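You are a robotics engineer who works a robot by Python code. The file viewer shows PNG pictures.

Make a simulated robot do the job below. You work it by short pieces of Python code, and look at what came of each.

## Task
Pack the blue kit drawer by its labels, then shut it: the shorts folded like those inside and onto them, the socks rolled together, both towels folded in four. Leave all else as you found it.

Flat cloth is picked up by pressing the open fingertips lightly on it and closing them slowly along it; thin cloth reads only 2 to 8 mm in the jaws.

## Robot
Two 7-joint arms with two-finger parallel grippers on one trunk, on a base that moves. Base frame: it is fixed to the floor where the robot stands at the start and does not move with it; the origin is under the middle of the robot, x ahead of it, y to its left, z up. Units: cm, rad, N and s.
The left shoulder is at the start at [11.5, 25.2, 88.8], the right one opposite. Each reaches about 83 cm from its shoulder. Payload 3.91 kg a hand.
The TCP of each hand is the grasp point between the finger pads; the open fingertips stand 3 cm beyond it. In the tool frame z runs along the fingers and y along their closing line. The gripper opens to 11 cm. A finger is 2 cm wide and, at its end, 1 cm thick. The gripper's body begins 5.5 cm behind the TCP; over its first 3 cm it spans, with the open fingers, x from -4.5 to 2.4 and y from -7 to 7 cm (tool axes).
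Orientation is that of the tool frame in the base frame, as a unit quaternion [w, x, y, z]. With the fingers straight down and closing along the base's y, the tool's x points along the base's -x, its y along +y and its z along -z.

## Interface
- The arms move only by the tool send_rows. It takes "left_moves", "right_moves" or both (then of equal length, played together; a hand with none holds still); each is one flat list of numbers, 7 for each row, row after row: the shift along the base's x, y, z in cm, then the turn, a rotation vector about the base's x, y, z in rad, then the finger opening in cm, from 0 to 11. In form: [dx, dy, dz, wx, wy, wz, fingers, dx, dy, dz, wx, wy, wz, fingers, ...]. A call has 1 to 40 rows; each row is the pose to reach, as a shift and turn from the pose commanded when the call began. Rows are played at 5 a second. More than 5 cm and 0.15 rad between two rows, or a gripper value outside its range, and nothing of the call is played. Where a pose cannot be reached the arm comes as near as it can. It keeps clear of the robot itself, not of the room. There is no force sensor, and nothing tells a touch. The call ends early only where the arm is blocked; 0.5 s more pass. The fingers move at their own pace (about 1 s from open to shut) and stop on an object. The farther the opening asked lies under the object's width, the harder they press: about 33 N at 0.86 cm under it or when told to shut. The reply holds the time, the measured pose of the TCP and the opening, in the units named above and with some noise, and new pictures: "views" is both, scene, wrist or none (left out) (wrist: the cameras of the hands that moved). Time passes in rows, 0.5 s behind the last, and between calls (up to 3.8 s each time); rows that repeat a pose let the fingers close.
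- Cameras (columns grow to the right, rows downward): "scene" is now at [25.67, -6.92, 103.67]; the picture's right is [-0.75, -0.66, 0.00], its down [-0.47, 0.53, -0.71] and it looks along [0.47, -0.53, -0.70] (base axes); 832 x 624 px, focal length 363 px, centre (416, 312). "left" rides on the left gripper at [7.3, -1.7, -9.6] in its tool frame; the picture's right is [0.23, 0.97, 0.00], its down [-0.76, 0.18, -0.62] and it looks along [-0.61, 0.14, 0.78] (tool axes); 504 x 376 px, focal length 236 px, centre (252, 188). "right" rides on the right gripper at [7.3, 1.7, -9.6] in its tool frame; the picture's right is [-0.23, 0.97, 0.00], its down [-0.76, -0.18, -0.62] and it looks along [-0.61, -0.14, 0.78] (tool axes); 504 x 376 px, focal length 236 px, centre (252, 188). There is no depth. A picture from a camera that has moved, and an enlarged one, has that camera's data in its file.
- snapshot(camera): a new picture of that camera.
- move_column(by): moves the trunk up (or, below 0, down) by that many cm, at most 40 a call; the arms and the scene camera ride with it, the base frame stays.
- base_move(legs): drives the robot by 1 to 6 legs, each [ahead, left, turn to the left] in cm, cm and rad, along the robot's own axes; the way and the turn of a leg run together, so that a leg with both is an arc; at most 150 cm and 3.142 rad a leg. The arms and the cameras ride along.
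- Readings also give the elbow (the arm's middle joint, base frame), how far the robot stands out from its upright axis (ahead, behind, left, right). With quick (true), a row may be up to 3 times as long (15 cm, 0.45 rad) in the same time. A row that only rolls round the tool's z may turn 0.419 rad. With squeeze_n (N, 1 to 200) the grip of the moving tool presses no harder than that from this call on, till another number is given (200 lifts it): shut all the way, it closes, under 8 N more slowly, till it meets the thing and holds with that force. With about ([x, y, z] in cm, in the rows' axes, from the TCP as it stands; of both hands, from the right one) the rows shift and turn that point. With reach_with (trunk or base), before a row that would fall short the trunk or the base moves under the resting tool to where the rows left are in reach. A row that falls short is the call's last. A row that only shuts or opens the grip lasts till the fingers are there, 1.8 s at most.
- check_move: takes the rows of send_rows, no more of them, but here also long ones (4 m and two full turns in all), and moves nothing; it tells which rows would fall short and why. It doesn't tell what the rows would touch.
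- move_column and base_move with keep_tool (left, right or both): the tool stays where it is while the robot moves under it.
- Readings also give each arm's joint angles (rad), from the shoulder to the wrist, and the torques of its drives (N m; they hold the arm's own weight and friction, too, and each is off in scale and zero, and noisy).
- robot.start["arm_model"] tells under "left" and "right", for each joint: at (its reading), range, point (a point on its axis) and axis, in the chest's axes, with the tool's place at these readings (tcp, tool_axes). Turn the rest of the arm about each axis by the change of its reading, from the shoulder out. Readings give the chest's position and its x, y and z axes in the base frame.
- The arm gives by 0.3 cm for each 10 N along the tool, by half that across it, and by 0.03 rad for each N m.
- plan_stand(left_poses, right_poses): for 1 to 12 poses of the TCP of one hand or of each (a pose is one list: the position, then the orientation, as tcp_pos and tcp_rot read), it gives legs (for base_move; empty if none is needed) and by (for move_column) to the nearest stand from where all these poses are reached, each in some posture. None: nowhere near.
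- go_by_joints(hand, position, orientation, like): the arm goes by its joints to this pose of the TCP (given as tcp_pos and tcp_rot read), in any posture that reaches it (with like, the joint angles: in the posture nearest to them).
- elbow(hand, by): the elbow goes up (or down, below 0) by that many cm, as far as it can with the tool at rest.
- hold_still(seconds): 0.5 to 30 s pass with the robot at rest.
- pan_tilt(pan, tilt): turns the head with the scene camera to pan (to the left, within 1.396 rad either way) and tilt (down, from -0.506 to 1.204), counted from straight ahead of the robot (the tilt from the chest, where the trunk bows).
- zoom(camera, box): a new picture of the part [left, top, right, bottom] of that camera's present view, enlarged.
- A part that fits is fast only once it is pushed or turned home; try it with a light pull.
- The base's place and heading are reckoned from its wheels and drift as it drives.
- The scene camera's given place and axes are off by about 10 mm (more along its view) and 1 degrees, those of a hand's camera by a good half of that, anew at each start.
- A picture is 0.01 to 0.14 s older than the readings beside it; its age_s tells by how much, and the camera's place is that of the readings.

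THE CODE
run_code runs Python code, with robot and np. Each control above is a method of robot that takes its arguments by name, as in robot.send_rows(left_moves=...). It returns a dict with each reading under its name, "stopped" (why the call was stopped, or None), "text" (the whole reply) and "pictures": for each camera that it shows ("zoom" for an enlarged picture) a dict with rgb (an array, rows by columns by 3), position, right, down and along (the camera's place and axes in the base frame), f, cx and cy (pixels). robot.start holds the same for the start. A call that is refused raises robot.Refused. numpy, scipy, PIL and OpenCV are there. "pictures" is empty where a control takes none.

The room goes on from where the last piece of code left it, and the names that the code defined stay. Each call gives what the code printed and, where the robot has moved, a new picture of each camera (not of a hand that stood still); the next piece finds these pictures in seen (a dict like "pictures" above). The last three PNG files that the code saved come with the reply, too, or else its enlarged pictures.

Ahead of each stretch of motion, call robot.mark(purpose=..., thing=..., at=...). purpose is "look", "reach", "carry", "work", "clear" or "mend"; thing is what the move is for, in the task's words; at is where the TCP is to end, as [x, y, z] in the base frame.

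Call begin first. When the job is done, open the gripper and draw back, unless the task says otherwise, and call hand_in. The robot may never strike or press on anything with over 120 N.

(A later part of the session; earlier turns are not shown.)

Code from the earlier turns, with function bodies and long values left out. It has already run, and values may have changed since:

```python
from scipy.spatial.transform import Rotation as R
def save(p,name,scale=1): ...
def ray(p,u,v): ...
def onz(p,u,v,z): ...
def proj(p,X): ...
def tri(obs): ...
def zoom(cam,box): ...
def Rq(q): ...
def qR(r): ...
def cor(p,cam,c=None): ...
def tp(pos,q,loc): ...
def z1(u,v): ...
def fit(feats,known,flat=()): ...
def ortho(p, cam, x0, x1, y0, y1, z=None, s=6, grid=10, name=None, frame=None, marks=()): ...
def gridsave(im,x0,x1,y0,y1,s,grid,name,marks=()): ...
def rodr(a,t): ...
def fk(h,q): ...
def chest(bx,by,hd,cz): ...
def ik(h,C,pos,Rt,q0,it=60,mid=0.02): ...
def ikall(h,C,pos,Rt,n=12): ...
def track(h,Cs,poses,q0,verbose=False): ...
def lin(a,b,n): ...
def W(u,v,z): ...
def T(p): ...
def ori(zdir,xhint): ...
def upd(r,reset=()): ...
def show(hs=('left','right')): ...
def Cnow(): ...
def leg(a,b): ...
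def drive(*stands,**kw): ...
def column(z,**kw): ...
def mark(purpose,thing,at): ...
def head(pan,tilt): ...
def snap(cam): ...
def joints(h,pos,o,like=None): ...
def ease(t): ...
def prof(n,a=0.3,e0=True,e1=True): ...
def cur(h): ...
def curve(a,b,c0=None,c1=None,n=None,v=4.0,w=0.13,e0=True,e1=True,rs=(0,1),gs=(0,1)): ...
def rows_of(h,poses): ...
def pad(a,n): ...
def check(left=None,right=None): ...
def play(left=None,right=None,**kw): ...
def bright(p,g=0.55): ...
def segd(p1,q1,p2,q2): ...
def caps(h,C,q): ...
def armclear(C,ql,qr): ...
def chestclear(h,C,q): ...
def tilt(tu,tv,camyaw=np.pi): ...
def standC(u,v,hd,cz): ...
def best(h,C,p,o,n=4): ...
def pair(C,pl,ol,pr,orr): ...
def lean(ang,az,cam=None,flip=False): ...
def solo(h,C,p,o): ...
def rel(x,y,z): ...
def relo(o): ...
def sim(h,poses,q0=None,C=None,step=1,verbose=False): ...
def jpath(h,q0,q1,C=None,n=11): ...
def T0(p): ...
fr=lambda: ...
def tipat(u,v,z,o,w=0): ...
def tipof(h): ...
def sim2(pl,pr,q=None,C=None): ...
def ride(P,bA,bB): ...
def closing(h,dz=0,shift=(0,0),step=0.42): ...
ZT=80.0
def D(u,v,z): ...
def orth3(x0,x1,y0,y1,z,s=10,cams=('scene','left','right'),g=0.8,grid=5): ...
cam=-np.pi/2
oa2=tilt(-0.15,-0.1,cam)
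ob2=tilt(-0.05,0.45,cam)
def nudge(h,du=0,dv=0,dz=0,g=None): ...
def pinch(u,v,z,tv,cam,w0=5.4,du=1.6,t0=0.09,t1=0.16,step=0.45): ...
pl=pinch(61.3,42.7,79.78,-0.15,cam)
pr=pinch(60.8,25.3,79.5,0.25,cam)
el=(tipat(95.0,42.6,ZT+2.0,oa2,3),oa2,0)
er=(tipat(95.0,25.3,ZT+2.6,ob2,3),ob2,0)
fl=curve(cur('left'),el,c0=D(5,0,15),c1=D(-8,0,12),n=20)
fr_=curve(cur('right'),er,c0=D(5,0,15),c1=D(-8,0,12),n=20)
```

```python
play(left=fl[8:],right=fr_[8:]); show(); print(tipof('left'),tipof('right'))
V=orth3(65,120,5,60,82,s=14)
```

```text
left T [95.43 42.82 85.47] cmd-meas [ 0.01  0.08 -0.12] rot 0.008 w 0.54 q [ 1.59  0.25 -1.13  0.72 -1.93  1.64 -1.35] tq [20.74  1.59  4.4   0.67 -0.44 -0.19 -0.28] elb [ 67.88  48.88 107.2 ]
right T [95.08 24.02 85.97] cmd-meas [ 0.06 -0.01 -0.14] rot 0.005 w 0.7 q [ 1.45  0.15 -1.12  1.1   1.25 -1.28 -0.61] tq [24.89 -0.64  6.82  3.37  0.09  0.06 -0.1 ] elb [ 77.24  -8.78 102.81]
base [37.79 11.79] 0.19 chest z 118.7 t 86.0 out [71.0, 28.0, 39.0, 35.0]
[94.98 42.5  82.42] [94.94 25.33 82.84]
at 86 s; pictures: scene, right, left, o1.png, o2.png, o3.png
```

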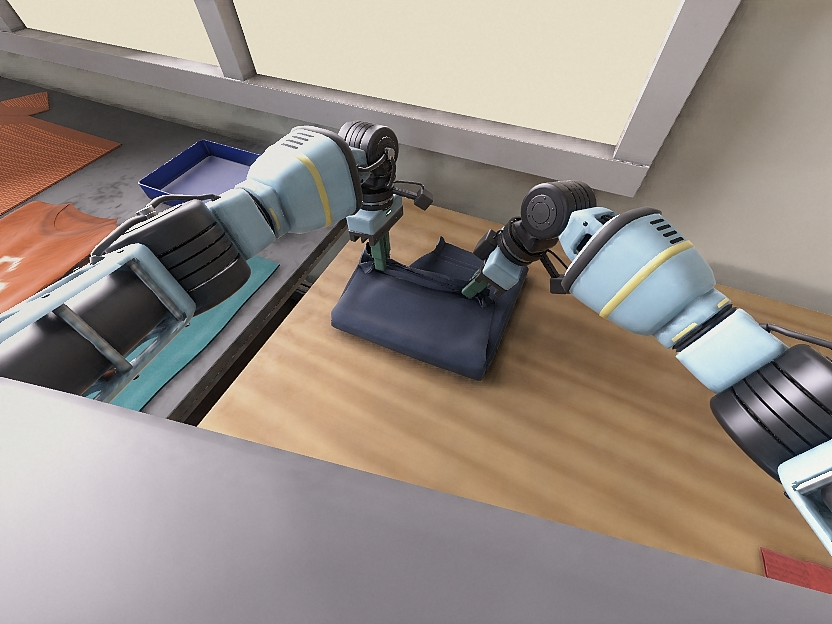

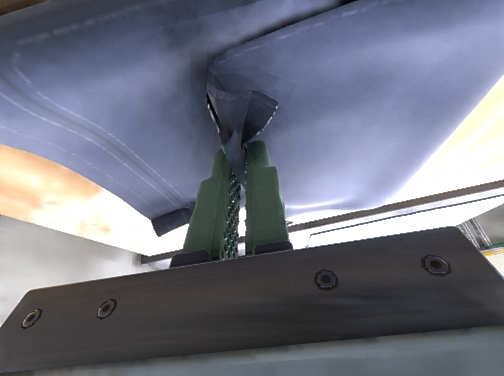

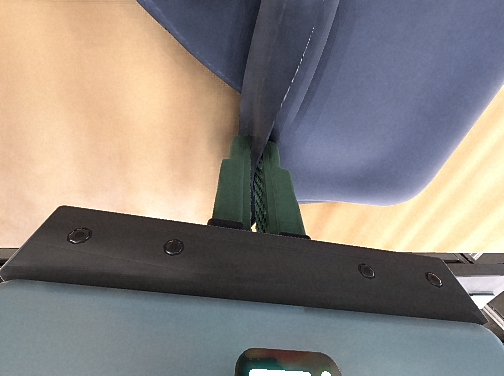

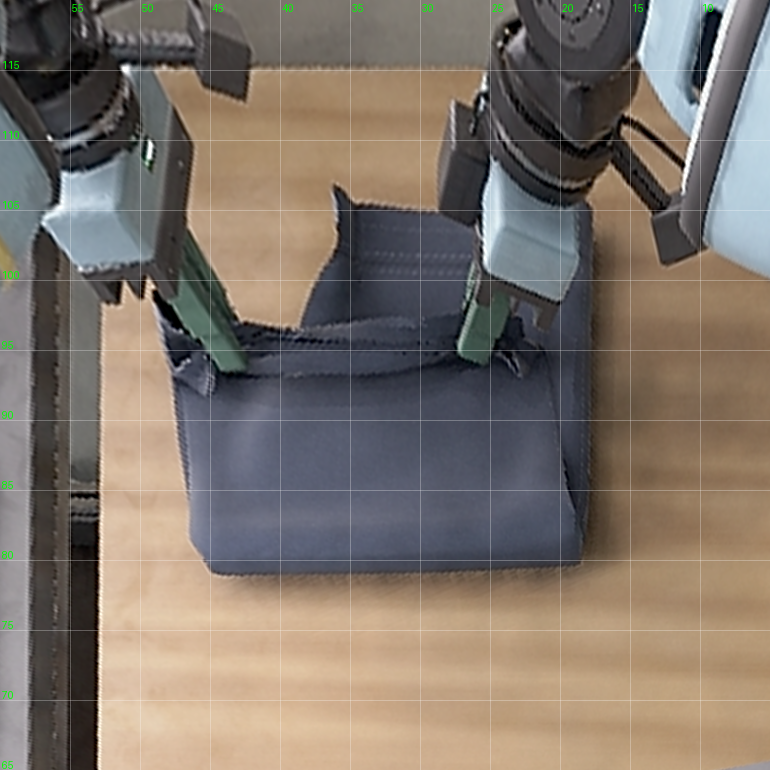

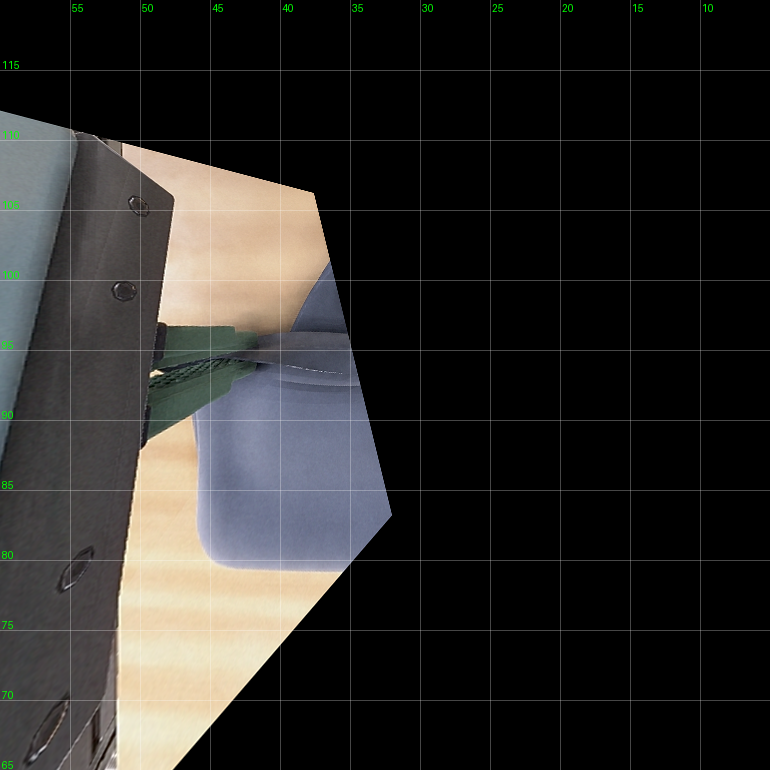

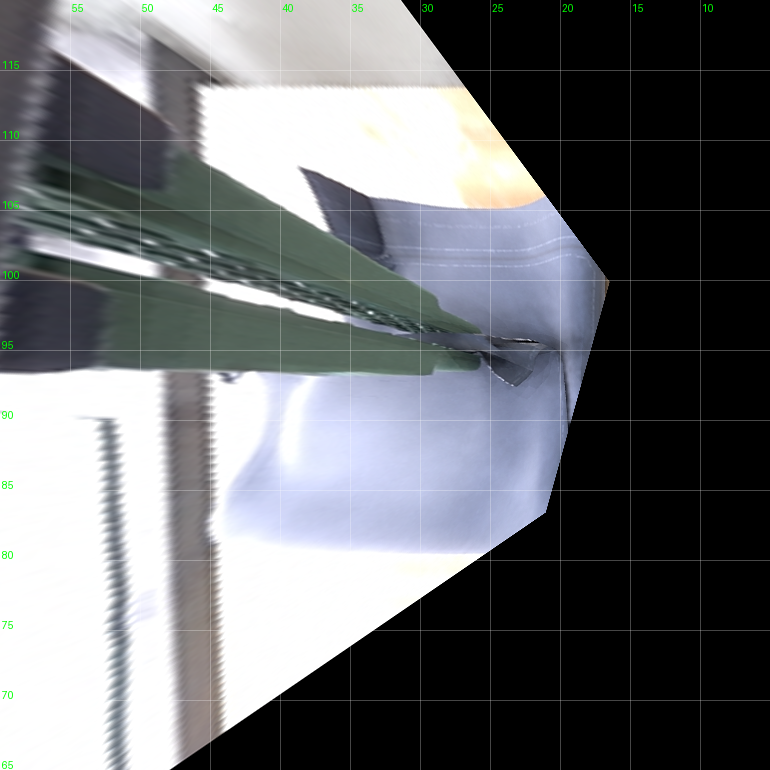

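```python
def release(h,v,z0,tv,tend,u0=95.0):
    a=cur(h); o1=tilt(0.0,tv,cam); o2=tilt(0.15,tv,cam)
    b=(tipat(u0+1.6,v,z0+0.3,o1,3.4),o1,3.4); c=(tipat(u0+5.2,v,z0+0.6,o2,3.4),o2,3.4)
    return curve(a,b,n=3,e0=False,e1=False)+curve(b,c,n=3,e0=False,e1=False)+curve(c,tend,c0=D(2,0,7),c1=D(4,0,0),n=8,e0=False)
oa3=tilt(0.1,-0.15,cam); ob3=tilt(0.1,0.25,cam)
pl=release('left',42.6,82.3,-0.1,(tipat(86,42,94,oa3),oa3,6.5)); pr=release('right',25.3,82.7,0.45,(tipat(86,22,94,ob3),ob3,6.5))
t=check(left=pl,right=pr); print(t)
if 'every row' in t:
    mark('clear','shorts',pl[-1][0]); play(left=pl,right=pr); show()
    V=orth3(65,120,5,60,82,s=14)
```

```text
every row is in reach
left T [85.66 42.4  97.23] cmd-meas [ 0.04  0.05 -0.08] rot 0.005 w 6.48 q [ 1.5   0.7  -0.98  1.72 -1.83  1.71 -0.88] tq [15.92  3.21  9.11  1.08  0.25 -0.62 -0.13] elb [ 59.06  61.51 107.39]
right T [85.62 21.21 97.28] cmd-meas [ 0.08  0.05 -0.09] rot 0.007 w 6.53 q [ 1.59  0.29 -1.19  1.74  1.17 -1.61 -0.07] tq [22.52 -1.47  8.26  2.17  0.06  0.1  -0.1 ] elb [ 79.2  -12.95 107.2 ]
base [37.8  11.79] 0.19 chest z 118.74 t 89.5 out [58.0, 28.0, 53.0, 38.0]
at 90 s; pictures: scene, right, left, o1.png, o2.png, o3.png
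```

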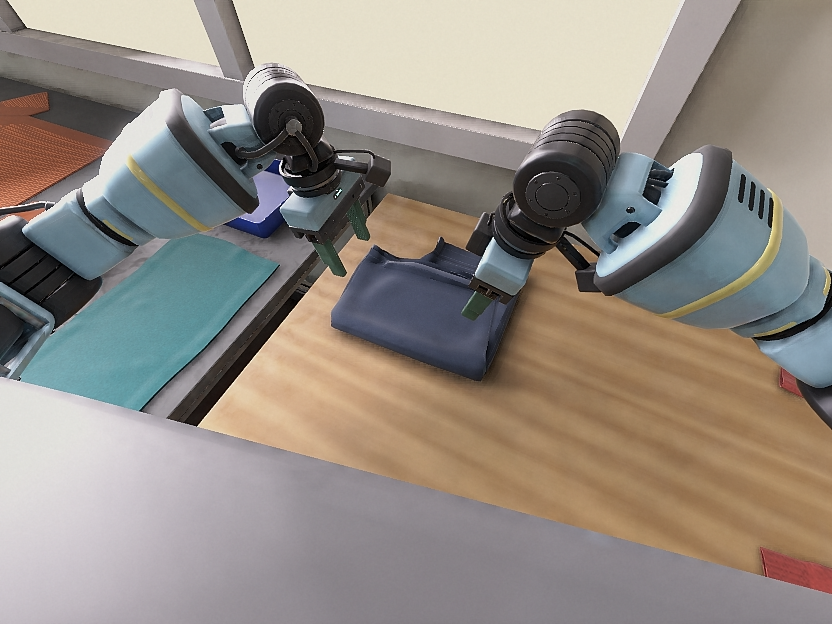

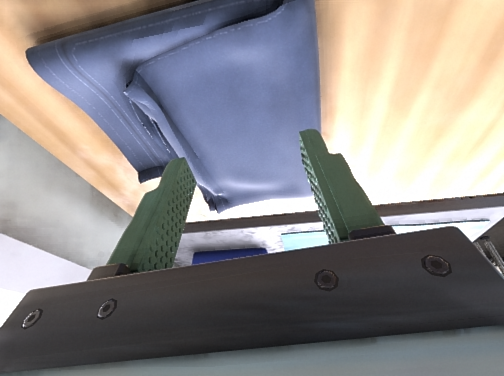

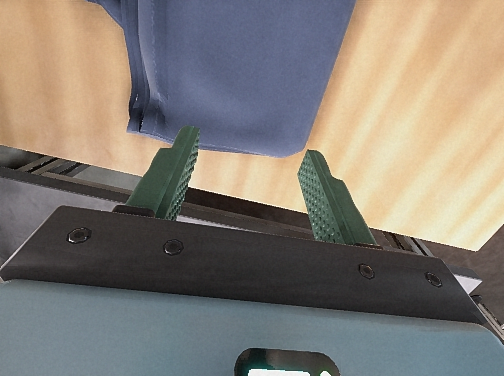

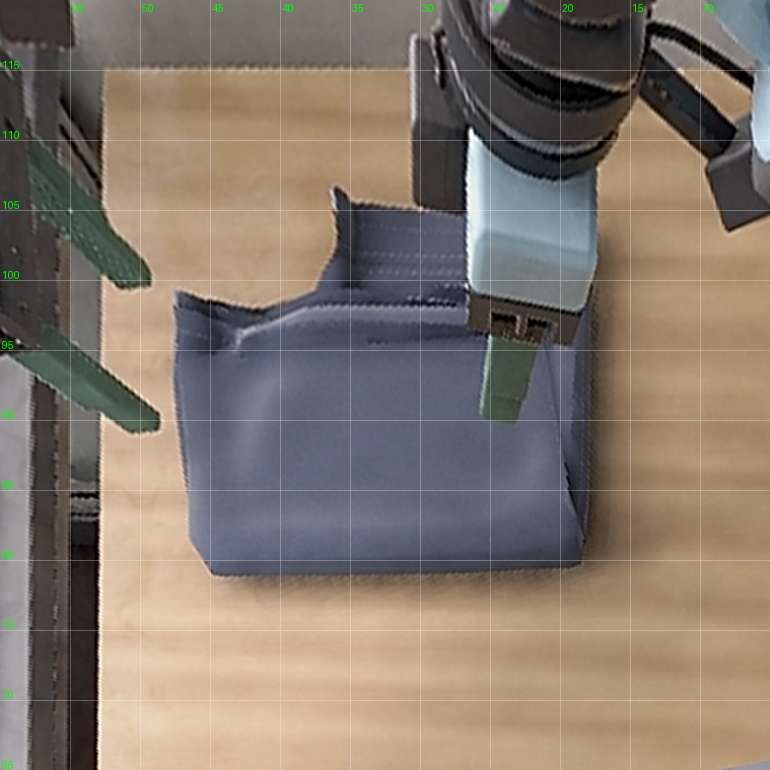

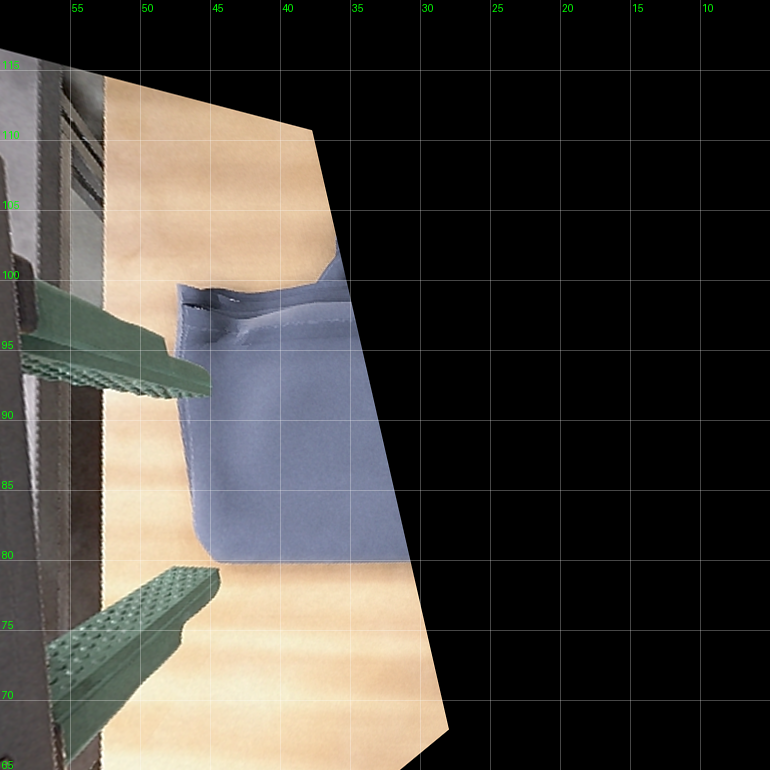

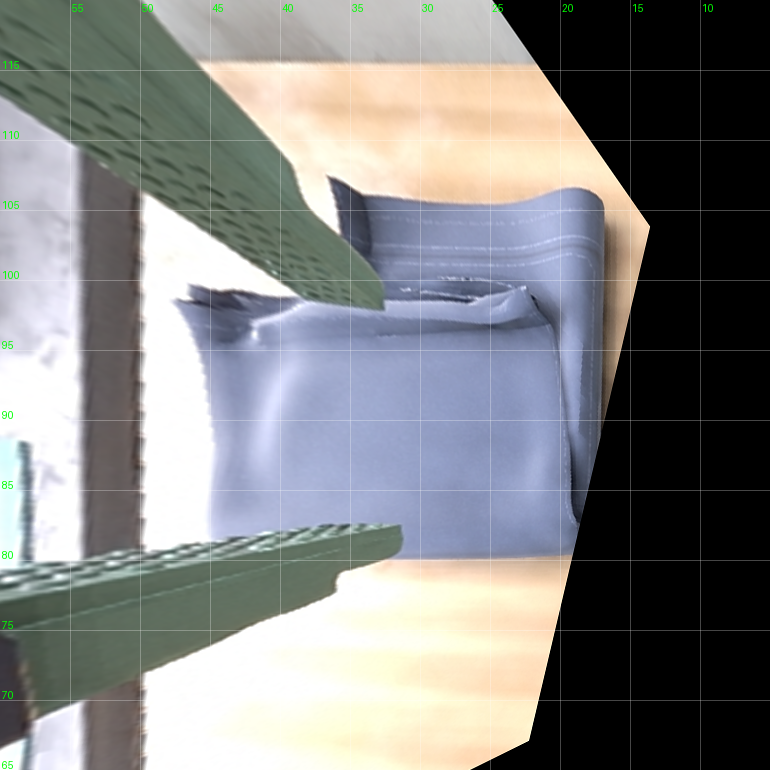

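```python
oa=tilt(0.1,-0.15,cam); ob=tilt(0.1,0.2,cam)
sl=(tipat(81.4,40.8,80.3,oa,6),oa,6); sr=(tipat(81.4,23.8,80.05,ob,6),ob,6)
pl=curve(cur('left'),sl,c1=D(0,0,6),n=8); pr=curve(cur('right'),sr,c1=D(0,0,6),n=8)
t=check(left=pl,right=pr); print(t)
if 'every row' in t:
    mark('reach','shorts',sl[0]); play(left=pl,right=pr); show(); print(tipof('left'),tipof('right'))
```

```text
every row is in reach
left T [81.14 41.21 83.91] cmd-meas [-0.04  0.03 -0.16] rot 0.007 w 6.09 q [ 1.24  0.77 -1.08  1.81 -2.02  1.46 -0.86] tq [12.34  4.18  7.04  1.32  0.43 -0.25 -0.19] elb [ 54.3   62.22 102.  ]
right T [81.02 23.21 83.62] cmd-meas [ 0.08  0.   -0.1 ] rot 0.005 w 6.02 q [ 1.4   0.23 -1.39  1.68  0.94 -1.46 -0.  ] tq [19.79 -2.25  7.53  3.33  0.02  0.05 -0.04] elb [ 76.33 -11.3  100.8 ]
base [37.8  11.79] 0.188 chest z 118.7 t 91.8 out [53.0, 28.0, 54.0, 36.0]
[81.43 40.77 80.81] [81.32 23.82 80.49]
at 92 s; pictures: scene, right, left
```

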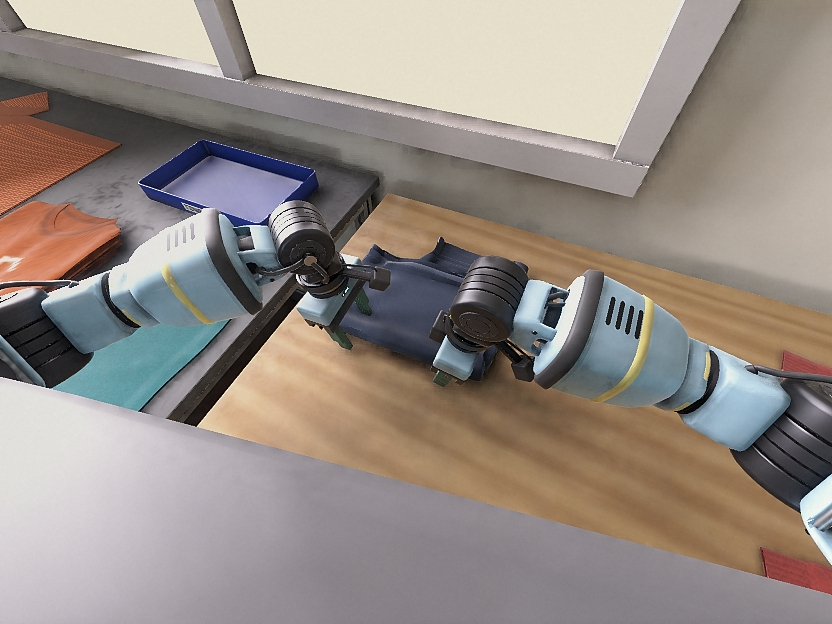

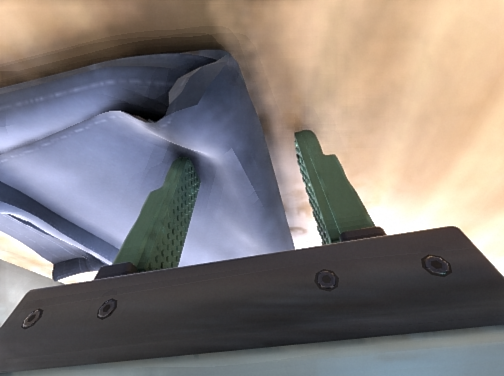

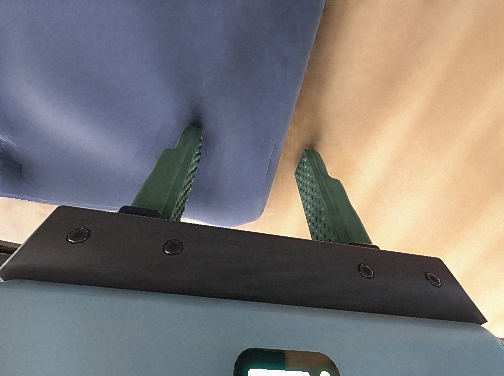

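```python
pl=pinch(81.4,40.8,80.15,-0.15,cam,w0=6,du=1.6,t0=0.1,t1=0.15); pr=pinch(81.4,23.8,79.95,0.2,cam,w0=6,du=1.6,t0=0.1,t1=0.15)
play(left=pl,right=pr); show(); print(tipof('left'),tipof('right'))
save(zoom('left',[100,0,420,240]),'z1.png',1.5); save(zoom('right',[100,0,420,240]),'z2.png',1.5)
```

```text
left T [82.39 41.13 83.97] cmd-meas [ 0.16  0.13 -0.6 ] rot 0.008 w 1.26 q [ 1.24  0.76 -1.07  1.8  -2.05  1.42 -0.87] tq [ 9.96  5.29  5.09 -0.92 -0.59 -0.49 -0.18] elb [ 54.49  61.98 101.78]
right T [82.23 23.41 83.8 ] cmd-meas [ 0.34 -0.18 -0.61] rot 0.01 w 0.82 q [ 1.41  0.23 -1.4   1.67  0.9  -1.44 -0.01] tq [17.68  2.22  4.97  1.01 -0.27 -0.59 -0.07] elb [ 76.54 -11.22 101.11]
base [37.79 11.79] 0.19 chest z 118.67 t 94.7 out [54.0, 28.0, 54.0, 36.0]
[82.85 40.67 80.89] [82.68 24.04 80.69]
at 95 s; pictures: scene, right, left, z1.png, z2.png
```

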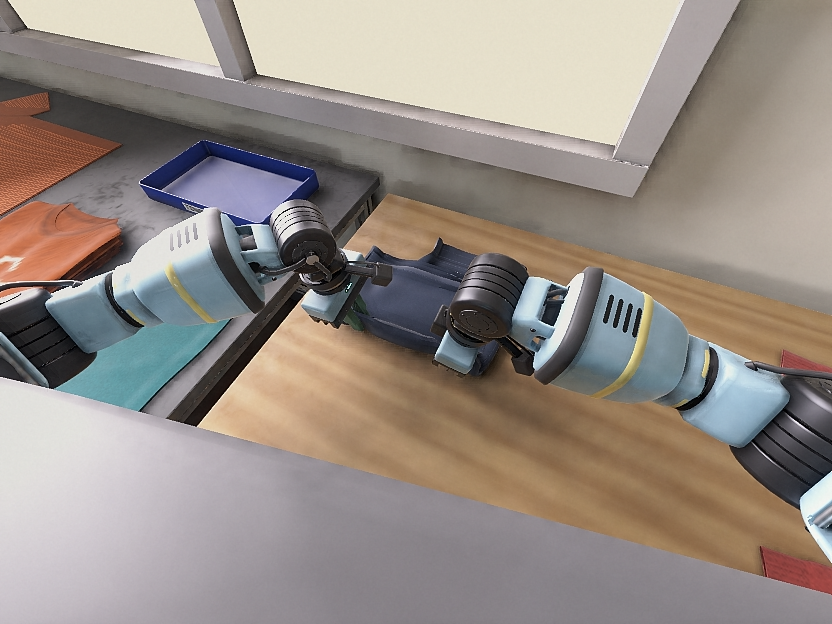

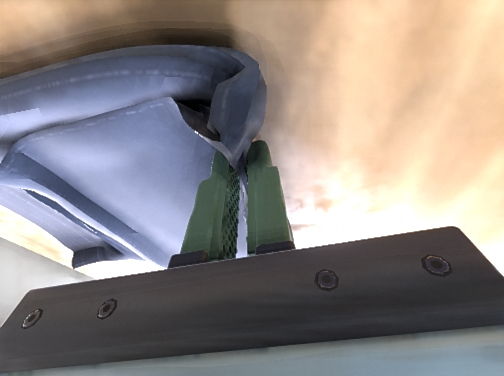

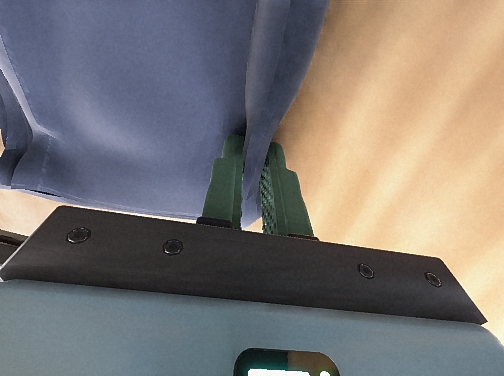

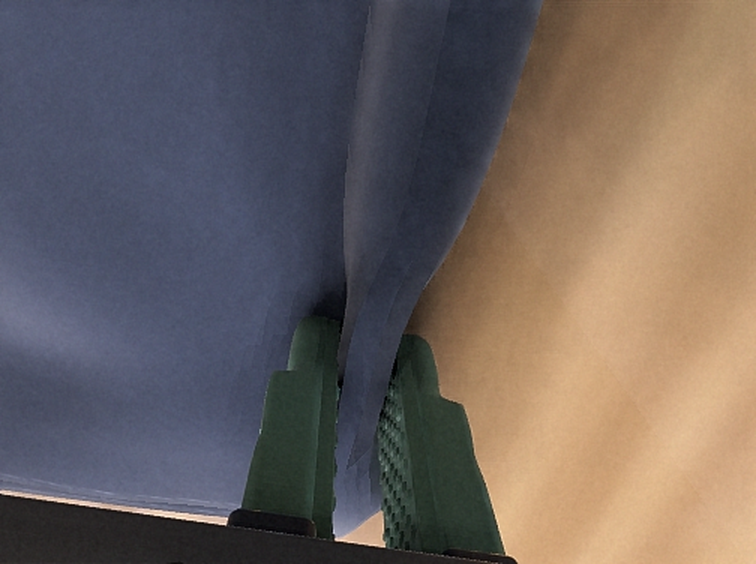

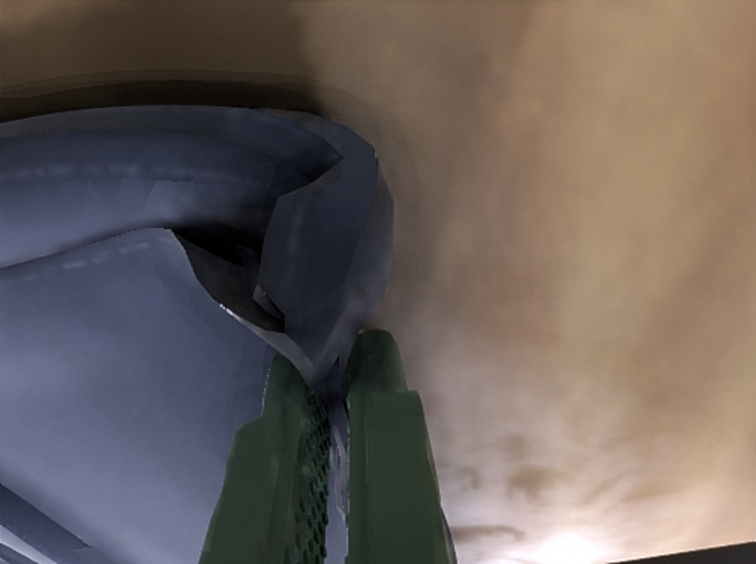

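```python
def tiprel(x,y,z,o,w=0):
    t=T(rel(x,y,0)); return tipat(t[0],t[1],z,o,w)
oa=relo(tilt(0.0,-0.15,cam)); ob=relo(tilt(0.0,0.2,cam))
el=(tiprel(42,16.0,108,oa),oa,0); er=(tiprel(42,-0.7,108,ob),ob,0)
pl=curve(cur('left'),el,c0=D(1,0,12),c1=D(2,0,-8),n=16); pr=curve(cur('right'),er,c0=D(1,0,12),c1=D(2,0,-8),n=16)
sim2(pl,pr); t=check(left=pl,right=pr); print(t)
if 'every row' in t:
    mark('carry','shorts',W(37,-57,70)); play(left=pl,right=pr); show(); print(tipof('left'),tipof('right'))
```

```text
left err 0.00 margin 0.48 chest 15.8 end [ 2.29  0.81 -1.59  2.02 -1.22  1.53 -0.34]
right err 0.00 margin 0.54 chest 15.5 end [ 2.21  0.39 -1.5   1.83  1.86 -1.47 -0.11]
  arms clear 5.8 rows 16
every row is in reach
left T [ 75.93  35.85 111.17] cmd-meas [-0.01  0.02 -0.05] rot 0.006 w 0.7 q [ 1.93  0.76 -1.15  2.02 -1.36  1.79 -0.27] tq [14.64  0.05  8.48 -2.67  0.04 -0.23 -0.23] elb [ 59.98  62.86 118.49]
right T [ 79.26  18.47 111.23] cmd-meas [ 0.01 -0.02 -0.09] rot 0.004 w 0.7 q [ 1.94  0.33 -1.19  1.84  1.67 -1.74 -0.05] tq [22.51  0.65  8.97  0.31  0.03 -0.07 -0.12] elb [ 80.94 -13.9  118.5 ]
base [37.79 11.79] 0.19 chest z 118.81 t 98.4 out [47.0, 28.0, 54.0, 40.0]
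[ 76.    35.4  108.05] [ 79.14  19.05 108.09]
at 99 s; pictures: scene, right, left
```

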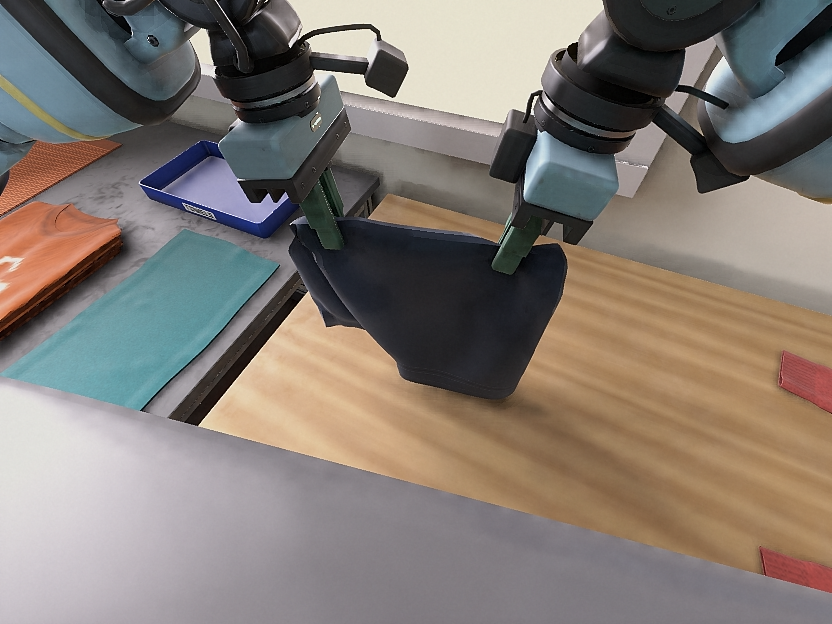

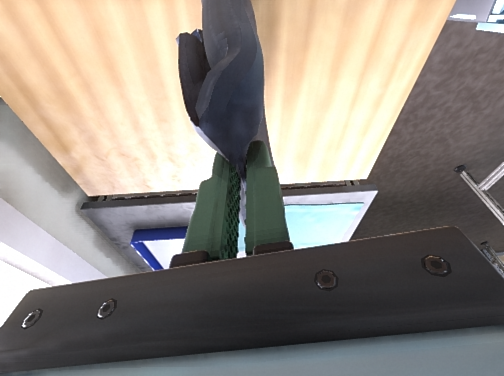

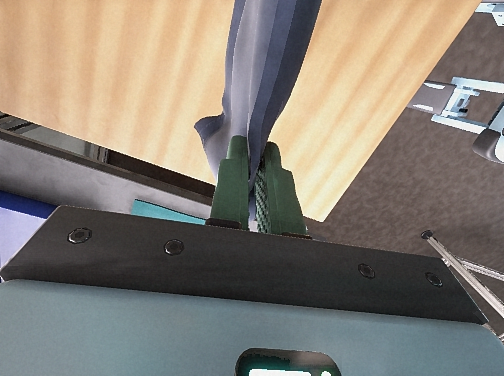

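```python
save(bright(zoom('scene',[260,170,600,425]),0.45),'z1.png',1.4); save(bright(zoom('right',[130,0,350,165]),0.6),'z2.png',1.6); save(bright(zoom('left',[140,0,400,195]),0.7),'z3.png',1.6)
cl=cor(snap('left'),'left'); print([T(onz(cl,*uv,z)) for uv in ((425,82),(410,108),(500,88),(470,128)) for z in (60,20)])
```

```text
[array([33.37, 17.82, 60.  ]), array([ 3.79,  9.43, 20.  ]), array([32.48, 24.23, 60.  ]), array([ 2.32, 20.01, 20.  ]), array([13.78, 10.99, 60.  ]), array([-28.52,  -1.82,  20.  ]), array([12.58, 21.7 , 60.  ]), array([-30.5 ,  15.84,  20.  ])]
at 102 s; pictures: z1.png, z2.png, z3.png
```

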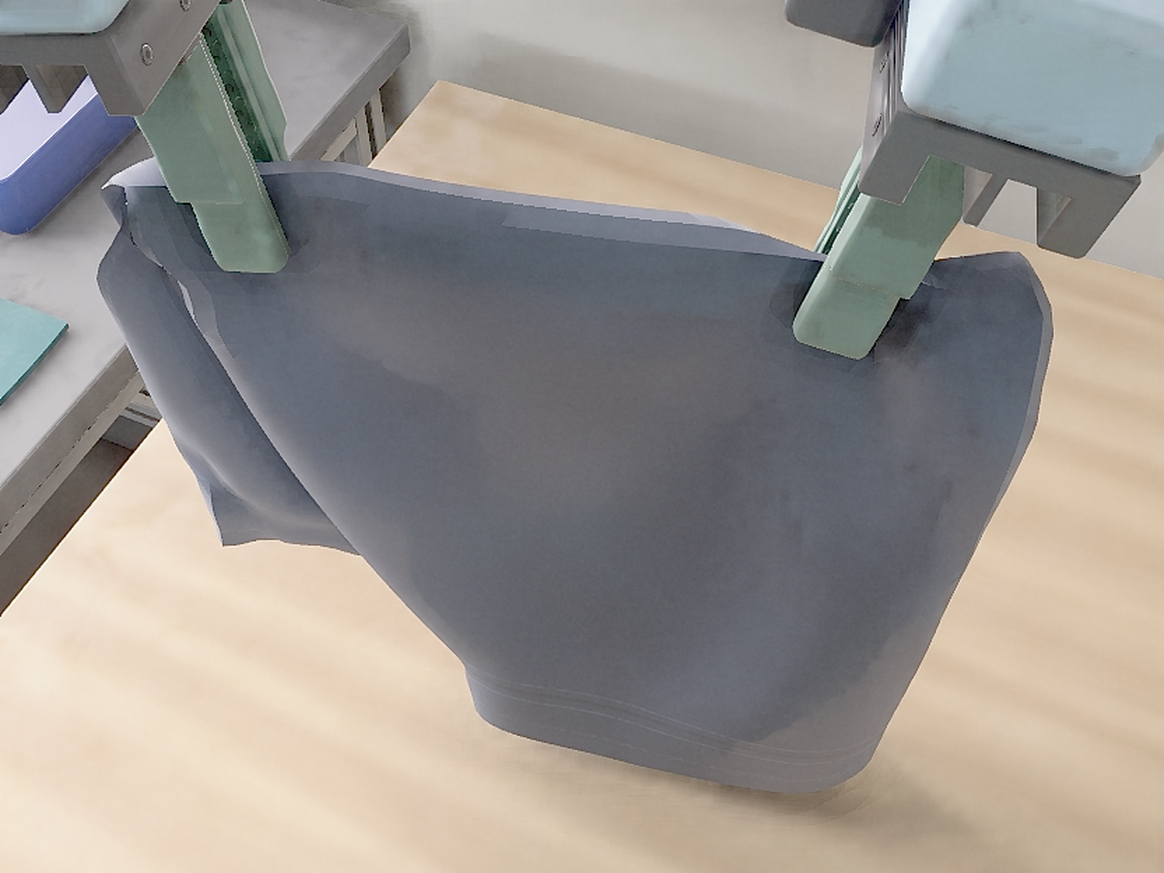

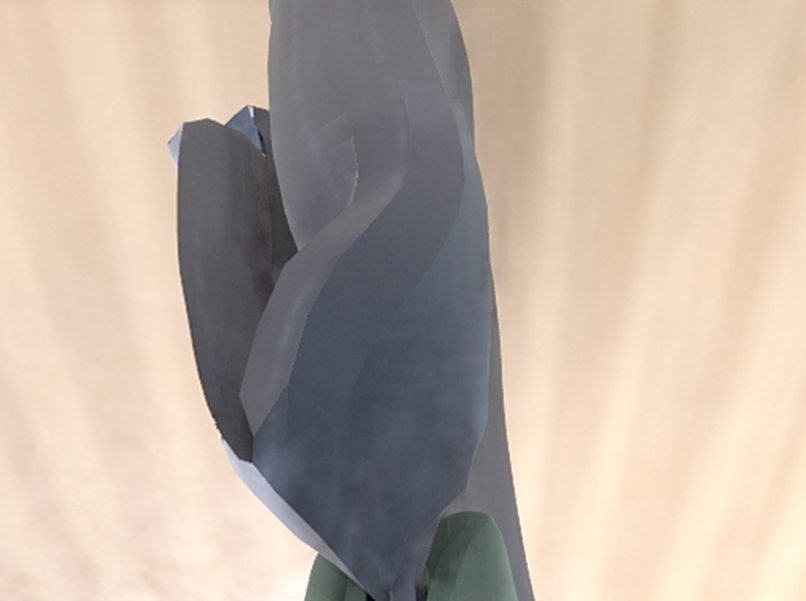

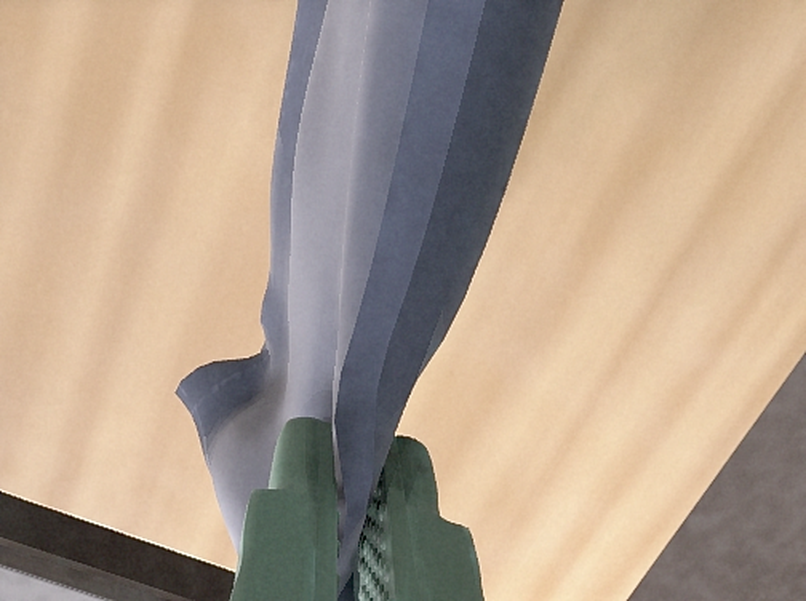

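```python
drive((22,-3.5,-1.571)); show()
S12=head(0.0,1.0); print(tipof('left'),tipof('right'))
V=orth3(-5,62,-105,-20,64.3,s=11,g=0.6)
```

```text
left T [ 36.15 -45.4  111.16] cmd-meas [0. 0. 0.] rot 0.0 w 0.66 q [ 1.93  0.76 -1.15  2.02 -1.36  1.79 -0.26] tq [14.12  0.48  8.5  -2.5   0.16 -0.36 -0.34] elb [ 66.15 -36.58 118.49]
right T [ 18.51 -44.4  111.22] cmd-meas [0. 0. 0.] rot 0.0 w 0.68 q [ 1.94  0.33 -1.19  1.84  1.67 -1.74 -0.05] tq [23.02  0.21  8.83  0.11  0.04 -0.09  0.01] elb [-13.34 -38.15 118.51]
base [22.19 -2.78] -1.627 chest z 118.82 t 106.7 out [47.0, 28.0, 54.0, 40.0]
[ 35.63 -45.38 108.  ] [ 19.06 -44.44 108.06]
at 108 s; pictures: scene, right, left, o1.png, o2.png, o3.png
```

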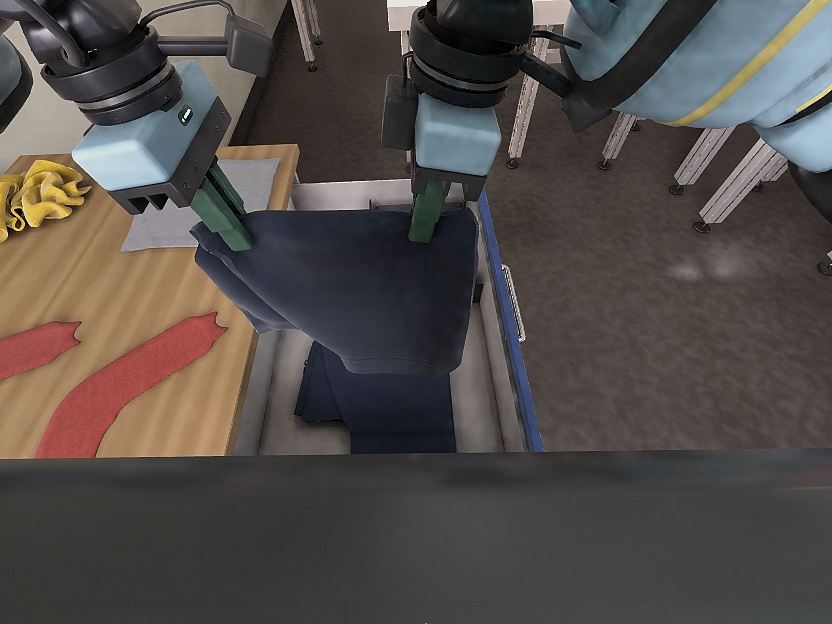

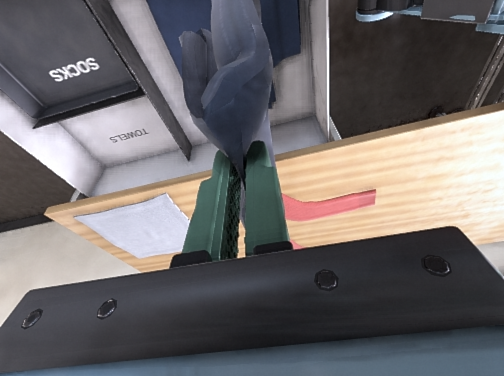

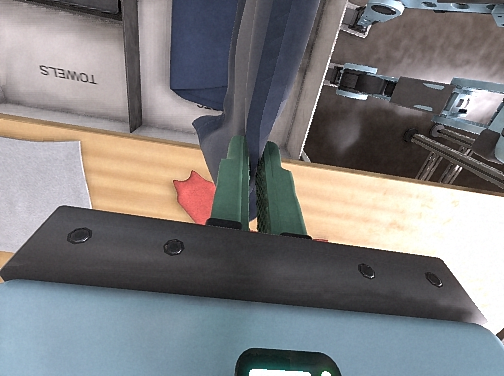

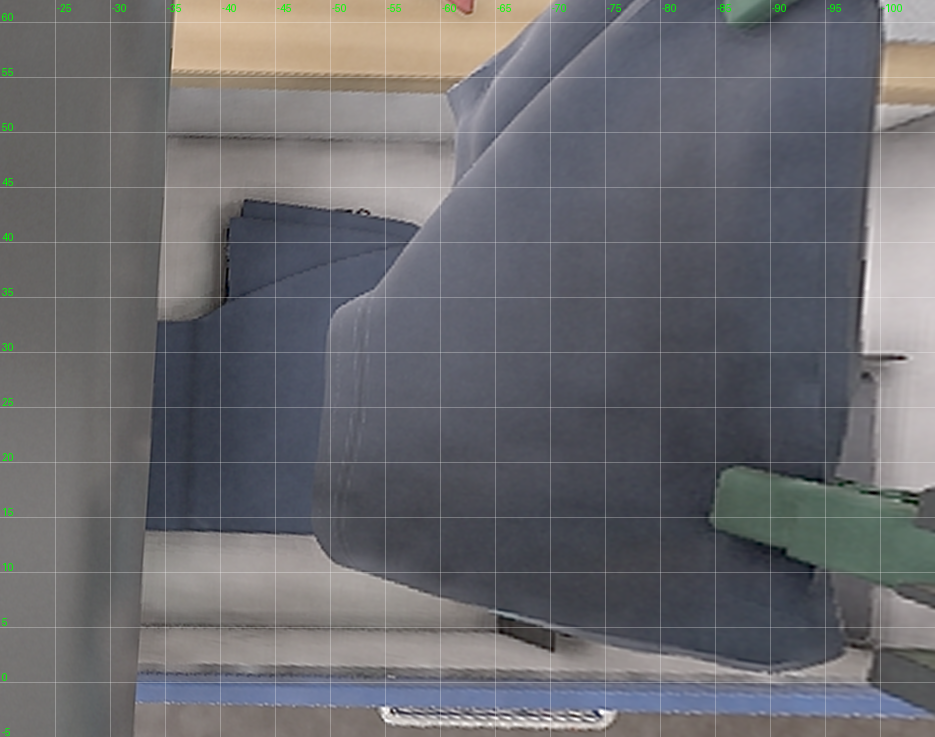

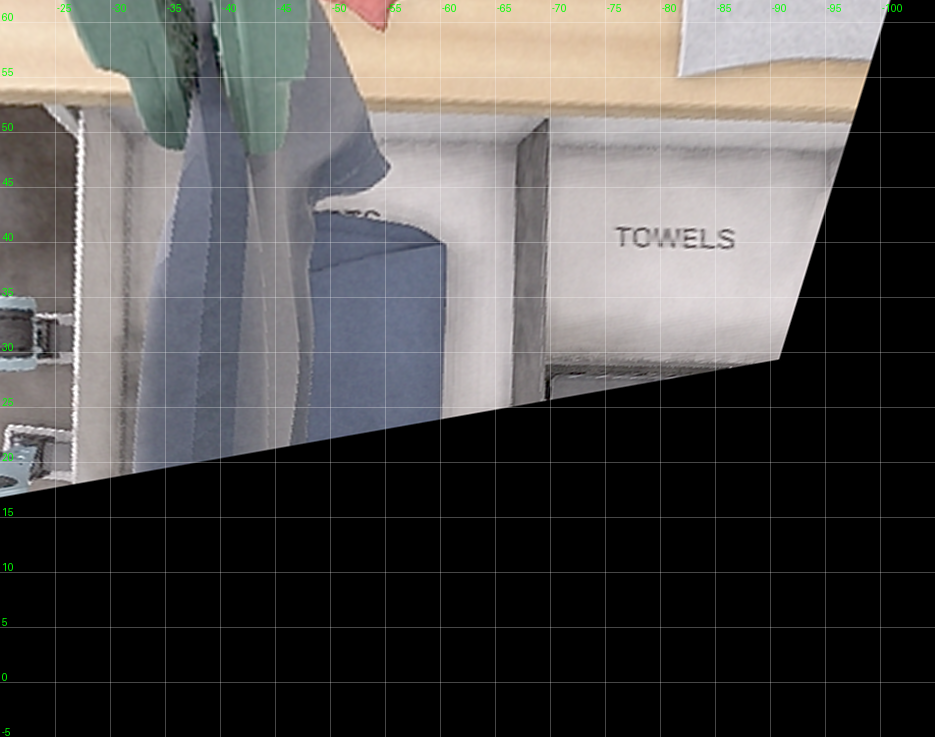

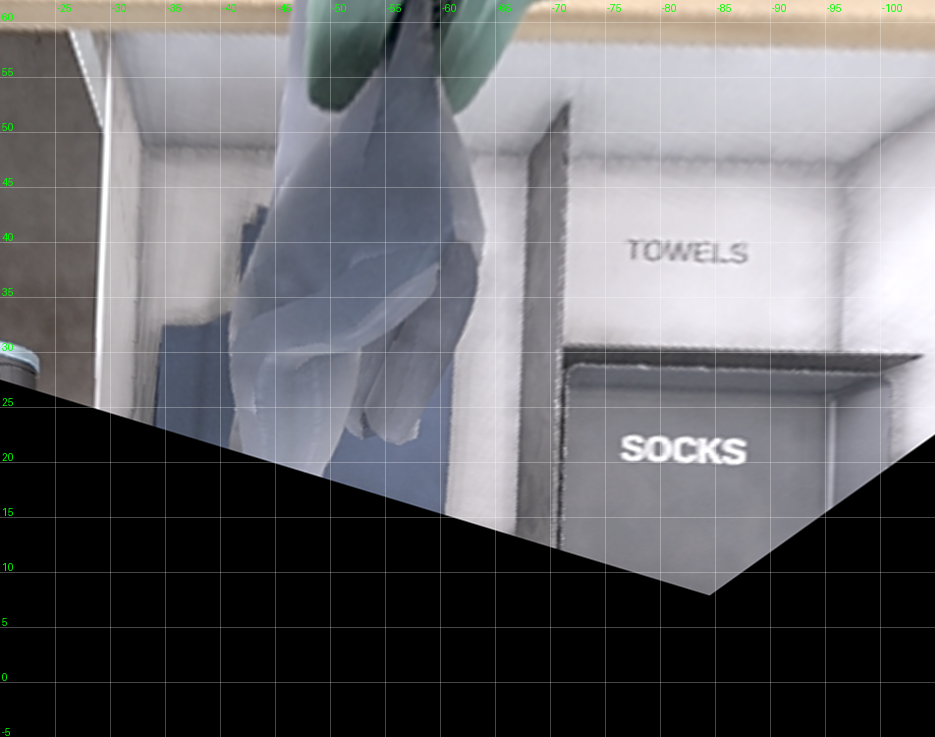

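```python
def onv(p,u_,v_,vv):
    o,d=ray(p,u_,v_); o2=T(o); d2=T(o+d)-o2; return o2+d2*(vv-o2[1])/d2[1]
c12=cor(S12,'scene'); print([onv(c12,*uv,-44) for uv in ((347,372),(455,371),(478,215),(191,230))],onv(c12,259,333,-47))
column(103); show(); print(tipof('left'),tipof('right'))
def dro(lean_,lat,yaw=-np.pi/2-0.015):
    # orientation for a robot facing along table azimuth yaw; lean_>0 leans fingers away from the robot, lat>0 to its left
    return R.from_euler('z',yaw)*tilt(lean_,lat,cam)
def lay(h,u,lat):
    a=cur(h); o1=dro(-0.2,lat); o2=dro(-0.45,lat)
    b=(tipat(u+0.2,-35.5,88.5,o1),o1,0); c=(tipat(u-0.1,-56.8,66.3,o2,3),o2,0)
    return curve(a,b,c0=D(0,5,1),c1=D(0,0.5,3),n=8,e1=True)+curve(b,c,c0=D(0,-5,-7),c1=D(0,7,5),n=17,rs=(0,0.5))
pl=lay('left',36.2,-0.15); pr=lay('right',19.7,0.2)
sim2(pl,pr); print(check(left=pl,right=pr))
```

```text
[array([ 31.32, -44.  ,  78.42]), array([ 13.59, -44.  ,  75.87]), array([ 14.05, -44.  , 110.25]), array([ 39.21, -44.  , 110.46])] [ 42.56 -47.    87.41]
left T [ 36.09 -45.39  95.45] cmd-meas [0. 0. 0.] rot 0.0 w 0.66 q [ 1.92  0.68 -0.85  2.14 -1.41  1.99 -0.13] tq [13.37  1.41  7.37 -1.42  0.06 -0.22 -0.24] elb [ 64.34 -40.55  97.3 ]
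right T [ 18.44 -44.34  95.45] cmd-meas [0. 0. 0.] rot 0.0 w 0.68 q [ 1.98  0.25 -0.98  1.95  1.57 -1.94  0.06] tq [21.04  0.44  7.68  0.88 -0.03  0.   -0.04] elb [-11.22 -41.72  97.29]
base [22.17 -2.78] -1.627 chest z 103.28 t 110.8 out [48.0, 32.0, 52.0, 38.0]
[ 35.62 -45.35  92.33] [ 19.05 -44.36  92.31]
left err 0.00 margin 0.13 chest 4.1 end [ 1.99  0.48 -1.73  1.18 -1.22  1.52 -0.88]
right err 0.00 margin 0.39 chest 4.7 end [ 1.91 -0.   -1.57  0.75  1.83 -1.59 -0.88]
  arms clear 5.4 rows 25
every row is in reach
at 112 s; pictures: scene, right, left
```

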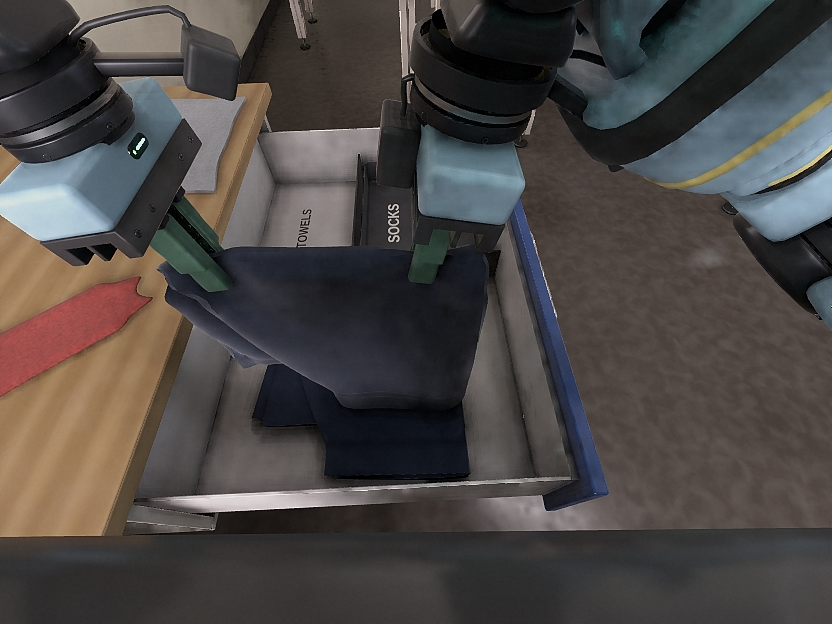

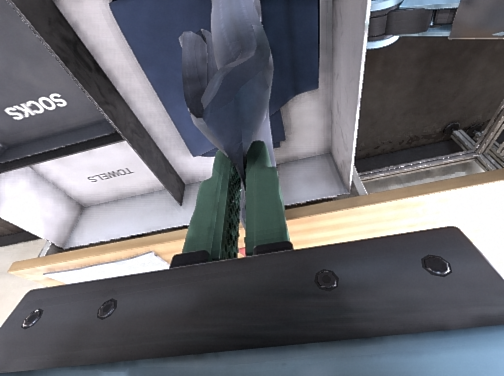

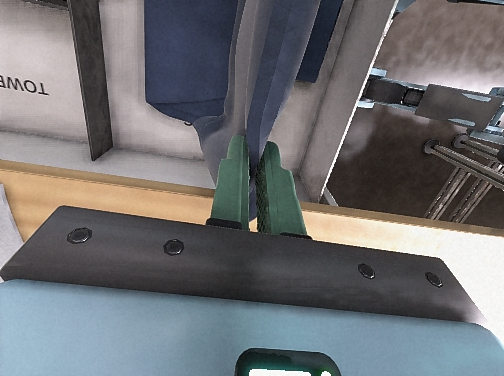

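```python
S13=snap('scene'); c13=cor(S13,'scene'); c13s=dict(c13); c13s['position']=c13['position']+np.array([0,0,15.72])
Hl=snap('left'); Hr=snap('right'); cl=cor(Hl,'left'); cr=cor(Hr,'right')
for a_,b_ in (((347,372),(342,407)),((449,373),(450,409)),((259,333),(244,367))):
    X,e=tri([(c12,*a_),(c13s,*b_)]); print(T(X),e)
print('sample waist',T(onz(c13,326,475,64.3)),T(onz(c13,470,474,64.3)),T(onz(cr,319,90,64.3)))
for n,obs in dict(divtop=[(cl,92,161),(cr,184,205)],divbot=[(cl,113,148),(cr,187,184)],crease=[(cl,146,100),(cr,193,156)],wall=[(c13,135,497),(cr,355,168),(cl,321,203)]).items():
    X,e=tri(obs); print(n,T(X),e)
```

```text
[ 30.58 -42.42  81.93] [array([0.4, 0. ]), array([-0.4, -0. ])]
[ 15.53 -40.76  82.89] [array([-0.9, -0. ]), array([1., 0.])]
[ 41.98 -46.25  88.7 ] [array([-0.3, -0.1]), array([0.3, 0.1])]
sample waist [ 32.61 -34.08  64.3 ] [ 13.77 -32.92  64.3 ] [ 32.72 -34.51  64.3 ]
divtop [ 49.88 -68.51  68.08] [array([-0.4, -0.1]), array([ 0.2, -0.1])]
divbot [ 50.04 -68.49  61.14] [array([-2. , -0.6]), array([ 1.3, -0.3])]
crease [ 39.39 -60.96  64.39] [array([-2.4, -1. ]), array([ 1.8, -0.3])]
wall [ 49.66 -30.43  71.89] [array([13.3, 14.9]), array([-0.7, 12.8]), array([-4.6, -5.3])]
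at 112 s; pictures: none, as the robot has not moved
```

```python
def lay(h,u,lat):
    a=cur(h); o1=dro(-0.15,lat); o2=dro(-0.45,lat)
    b=(tipat(u+0.2,-37.0,90.8,o1),o1,0); c=(tipat(u-0.1,-57.5,66.3,o2,3),o2,0)
    return curve(a,b,c0=D(0,4,1),c1=D(0,0.3,2),n=8)+curve(b,c,c0=D(0,-4.5,-8),c1=D(0,7,5.5),n=18,rs=(0,0.5))
pl=lay('left',36.1,-0.15); pr=lay('right',19.6,0.2)
t=check(left=pl,right=pr); print(t)
if 'every row' in t:
    mark('carry','shorts',pl[-1][0]); play(left=pl[:17],right=pr[:17]); show(); print(tipof('left'),tipof('right'))
```

```text
every row is in reach
left T [ 36.63 -47.14  80.95] cmd-meas [-0.05 -0.    0.14] rot 0.008 w 0.66 q [ 1.84  0.73 -1.27  1.83 -1.32  1.77 -0.4 ] tq [15.38  2.03  9.18 -0.21  0.59 -0.3  -0.14] elb [ 65.14 -39.21  94.4 ]
right T [ 19.1  -47.15  81.09] cmd-meas [-0.05  0.03  0.02] rot 0.003 w 0.66 q [ 1.87  0.27 -1.3   1.56  1.77 -1.72 -0.31] tq [23.92 -0.18  8.41  2.23  0.4  -0.03  0.02] elb [-11.42 -40.72  93.19]
base [22.17 -2.78] -1.627 chest z 103.41 t 116.1 out [59.0, 32.0, 53.0, 38.0]
[ 36.24 -45.83  78.14] [ 19.69 -45.86  78.26]
at 116 s; pictures: scene, right, left
```

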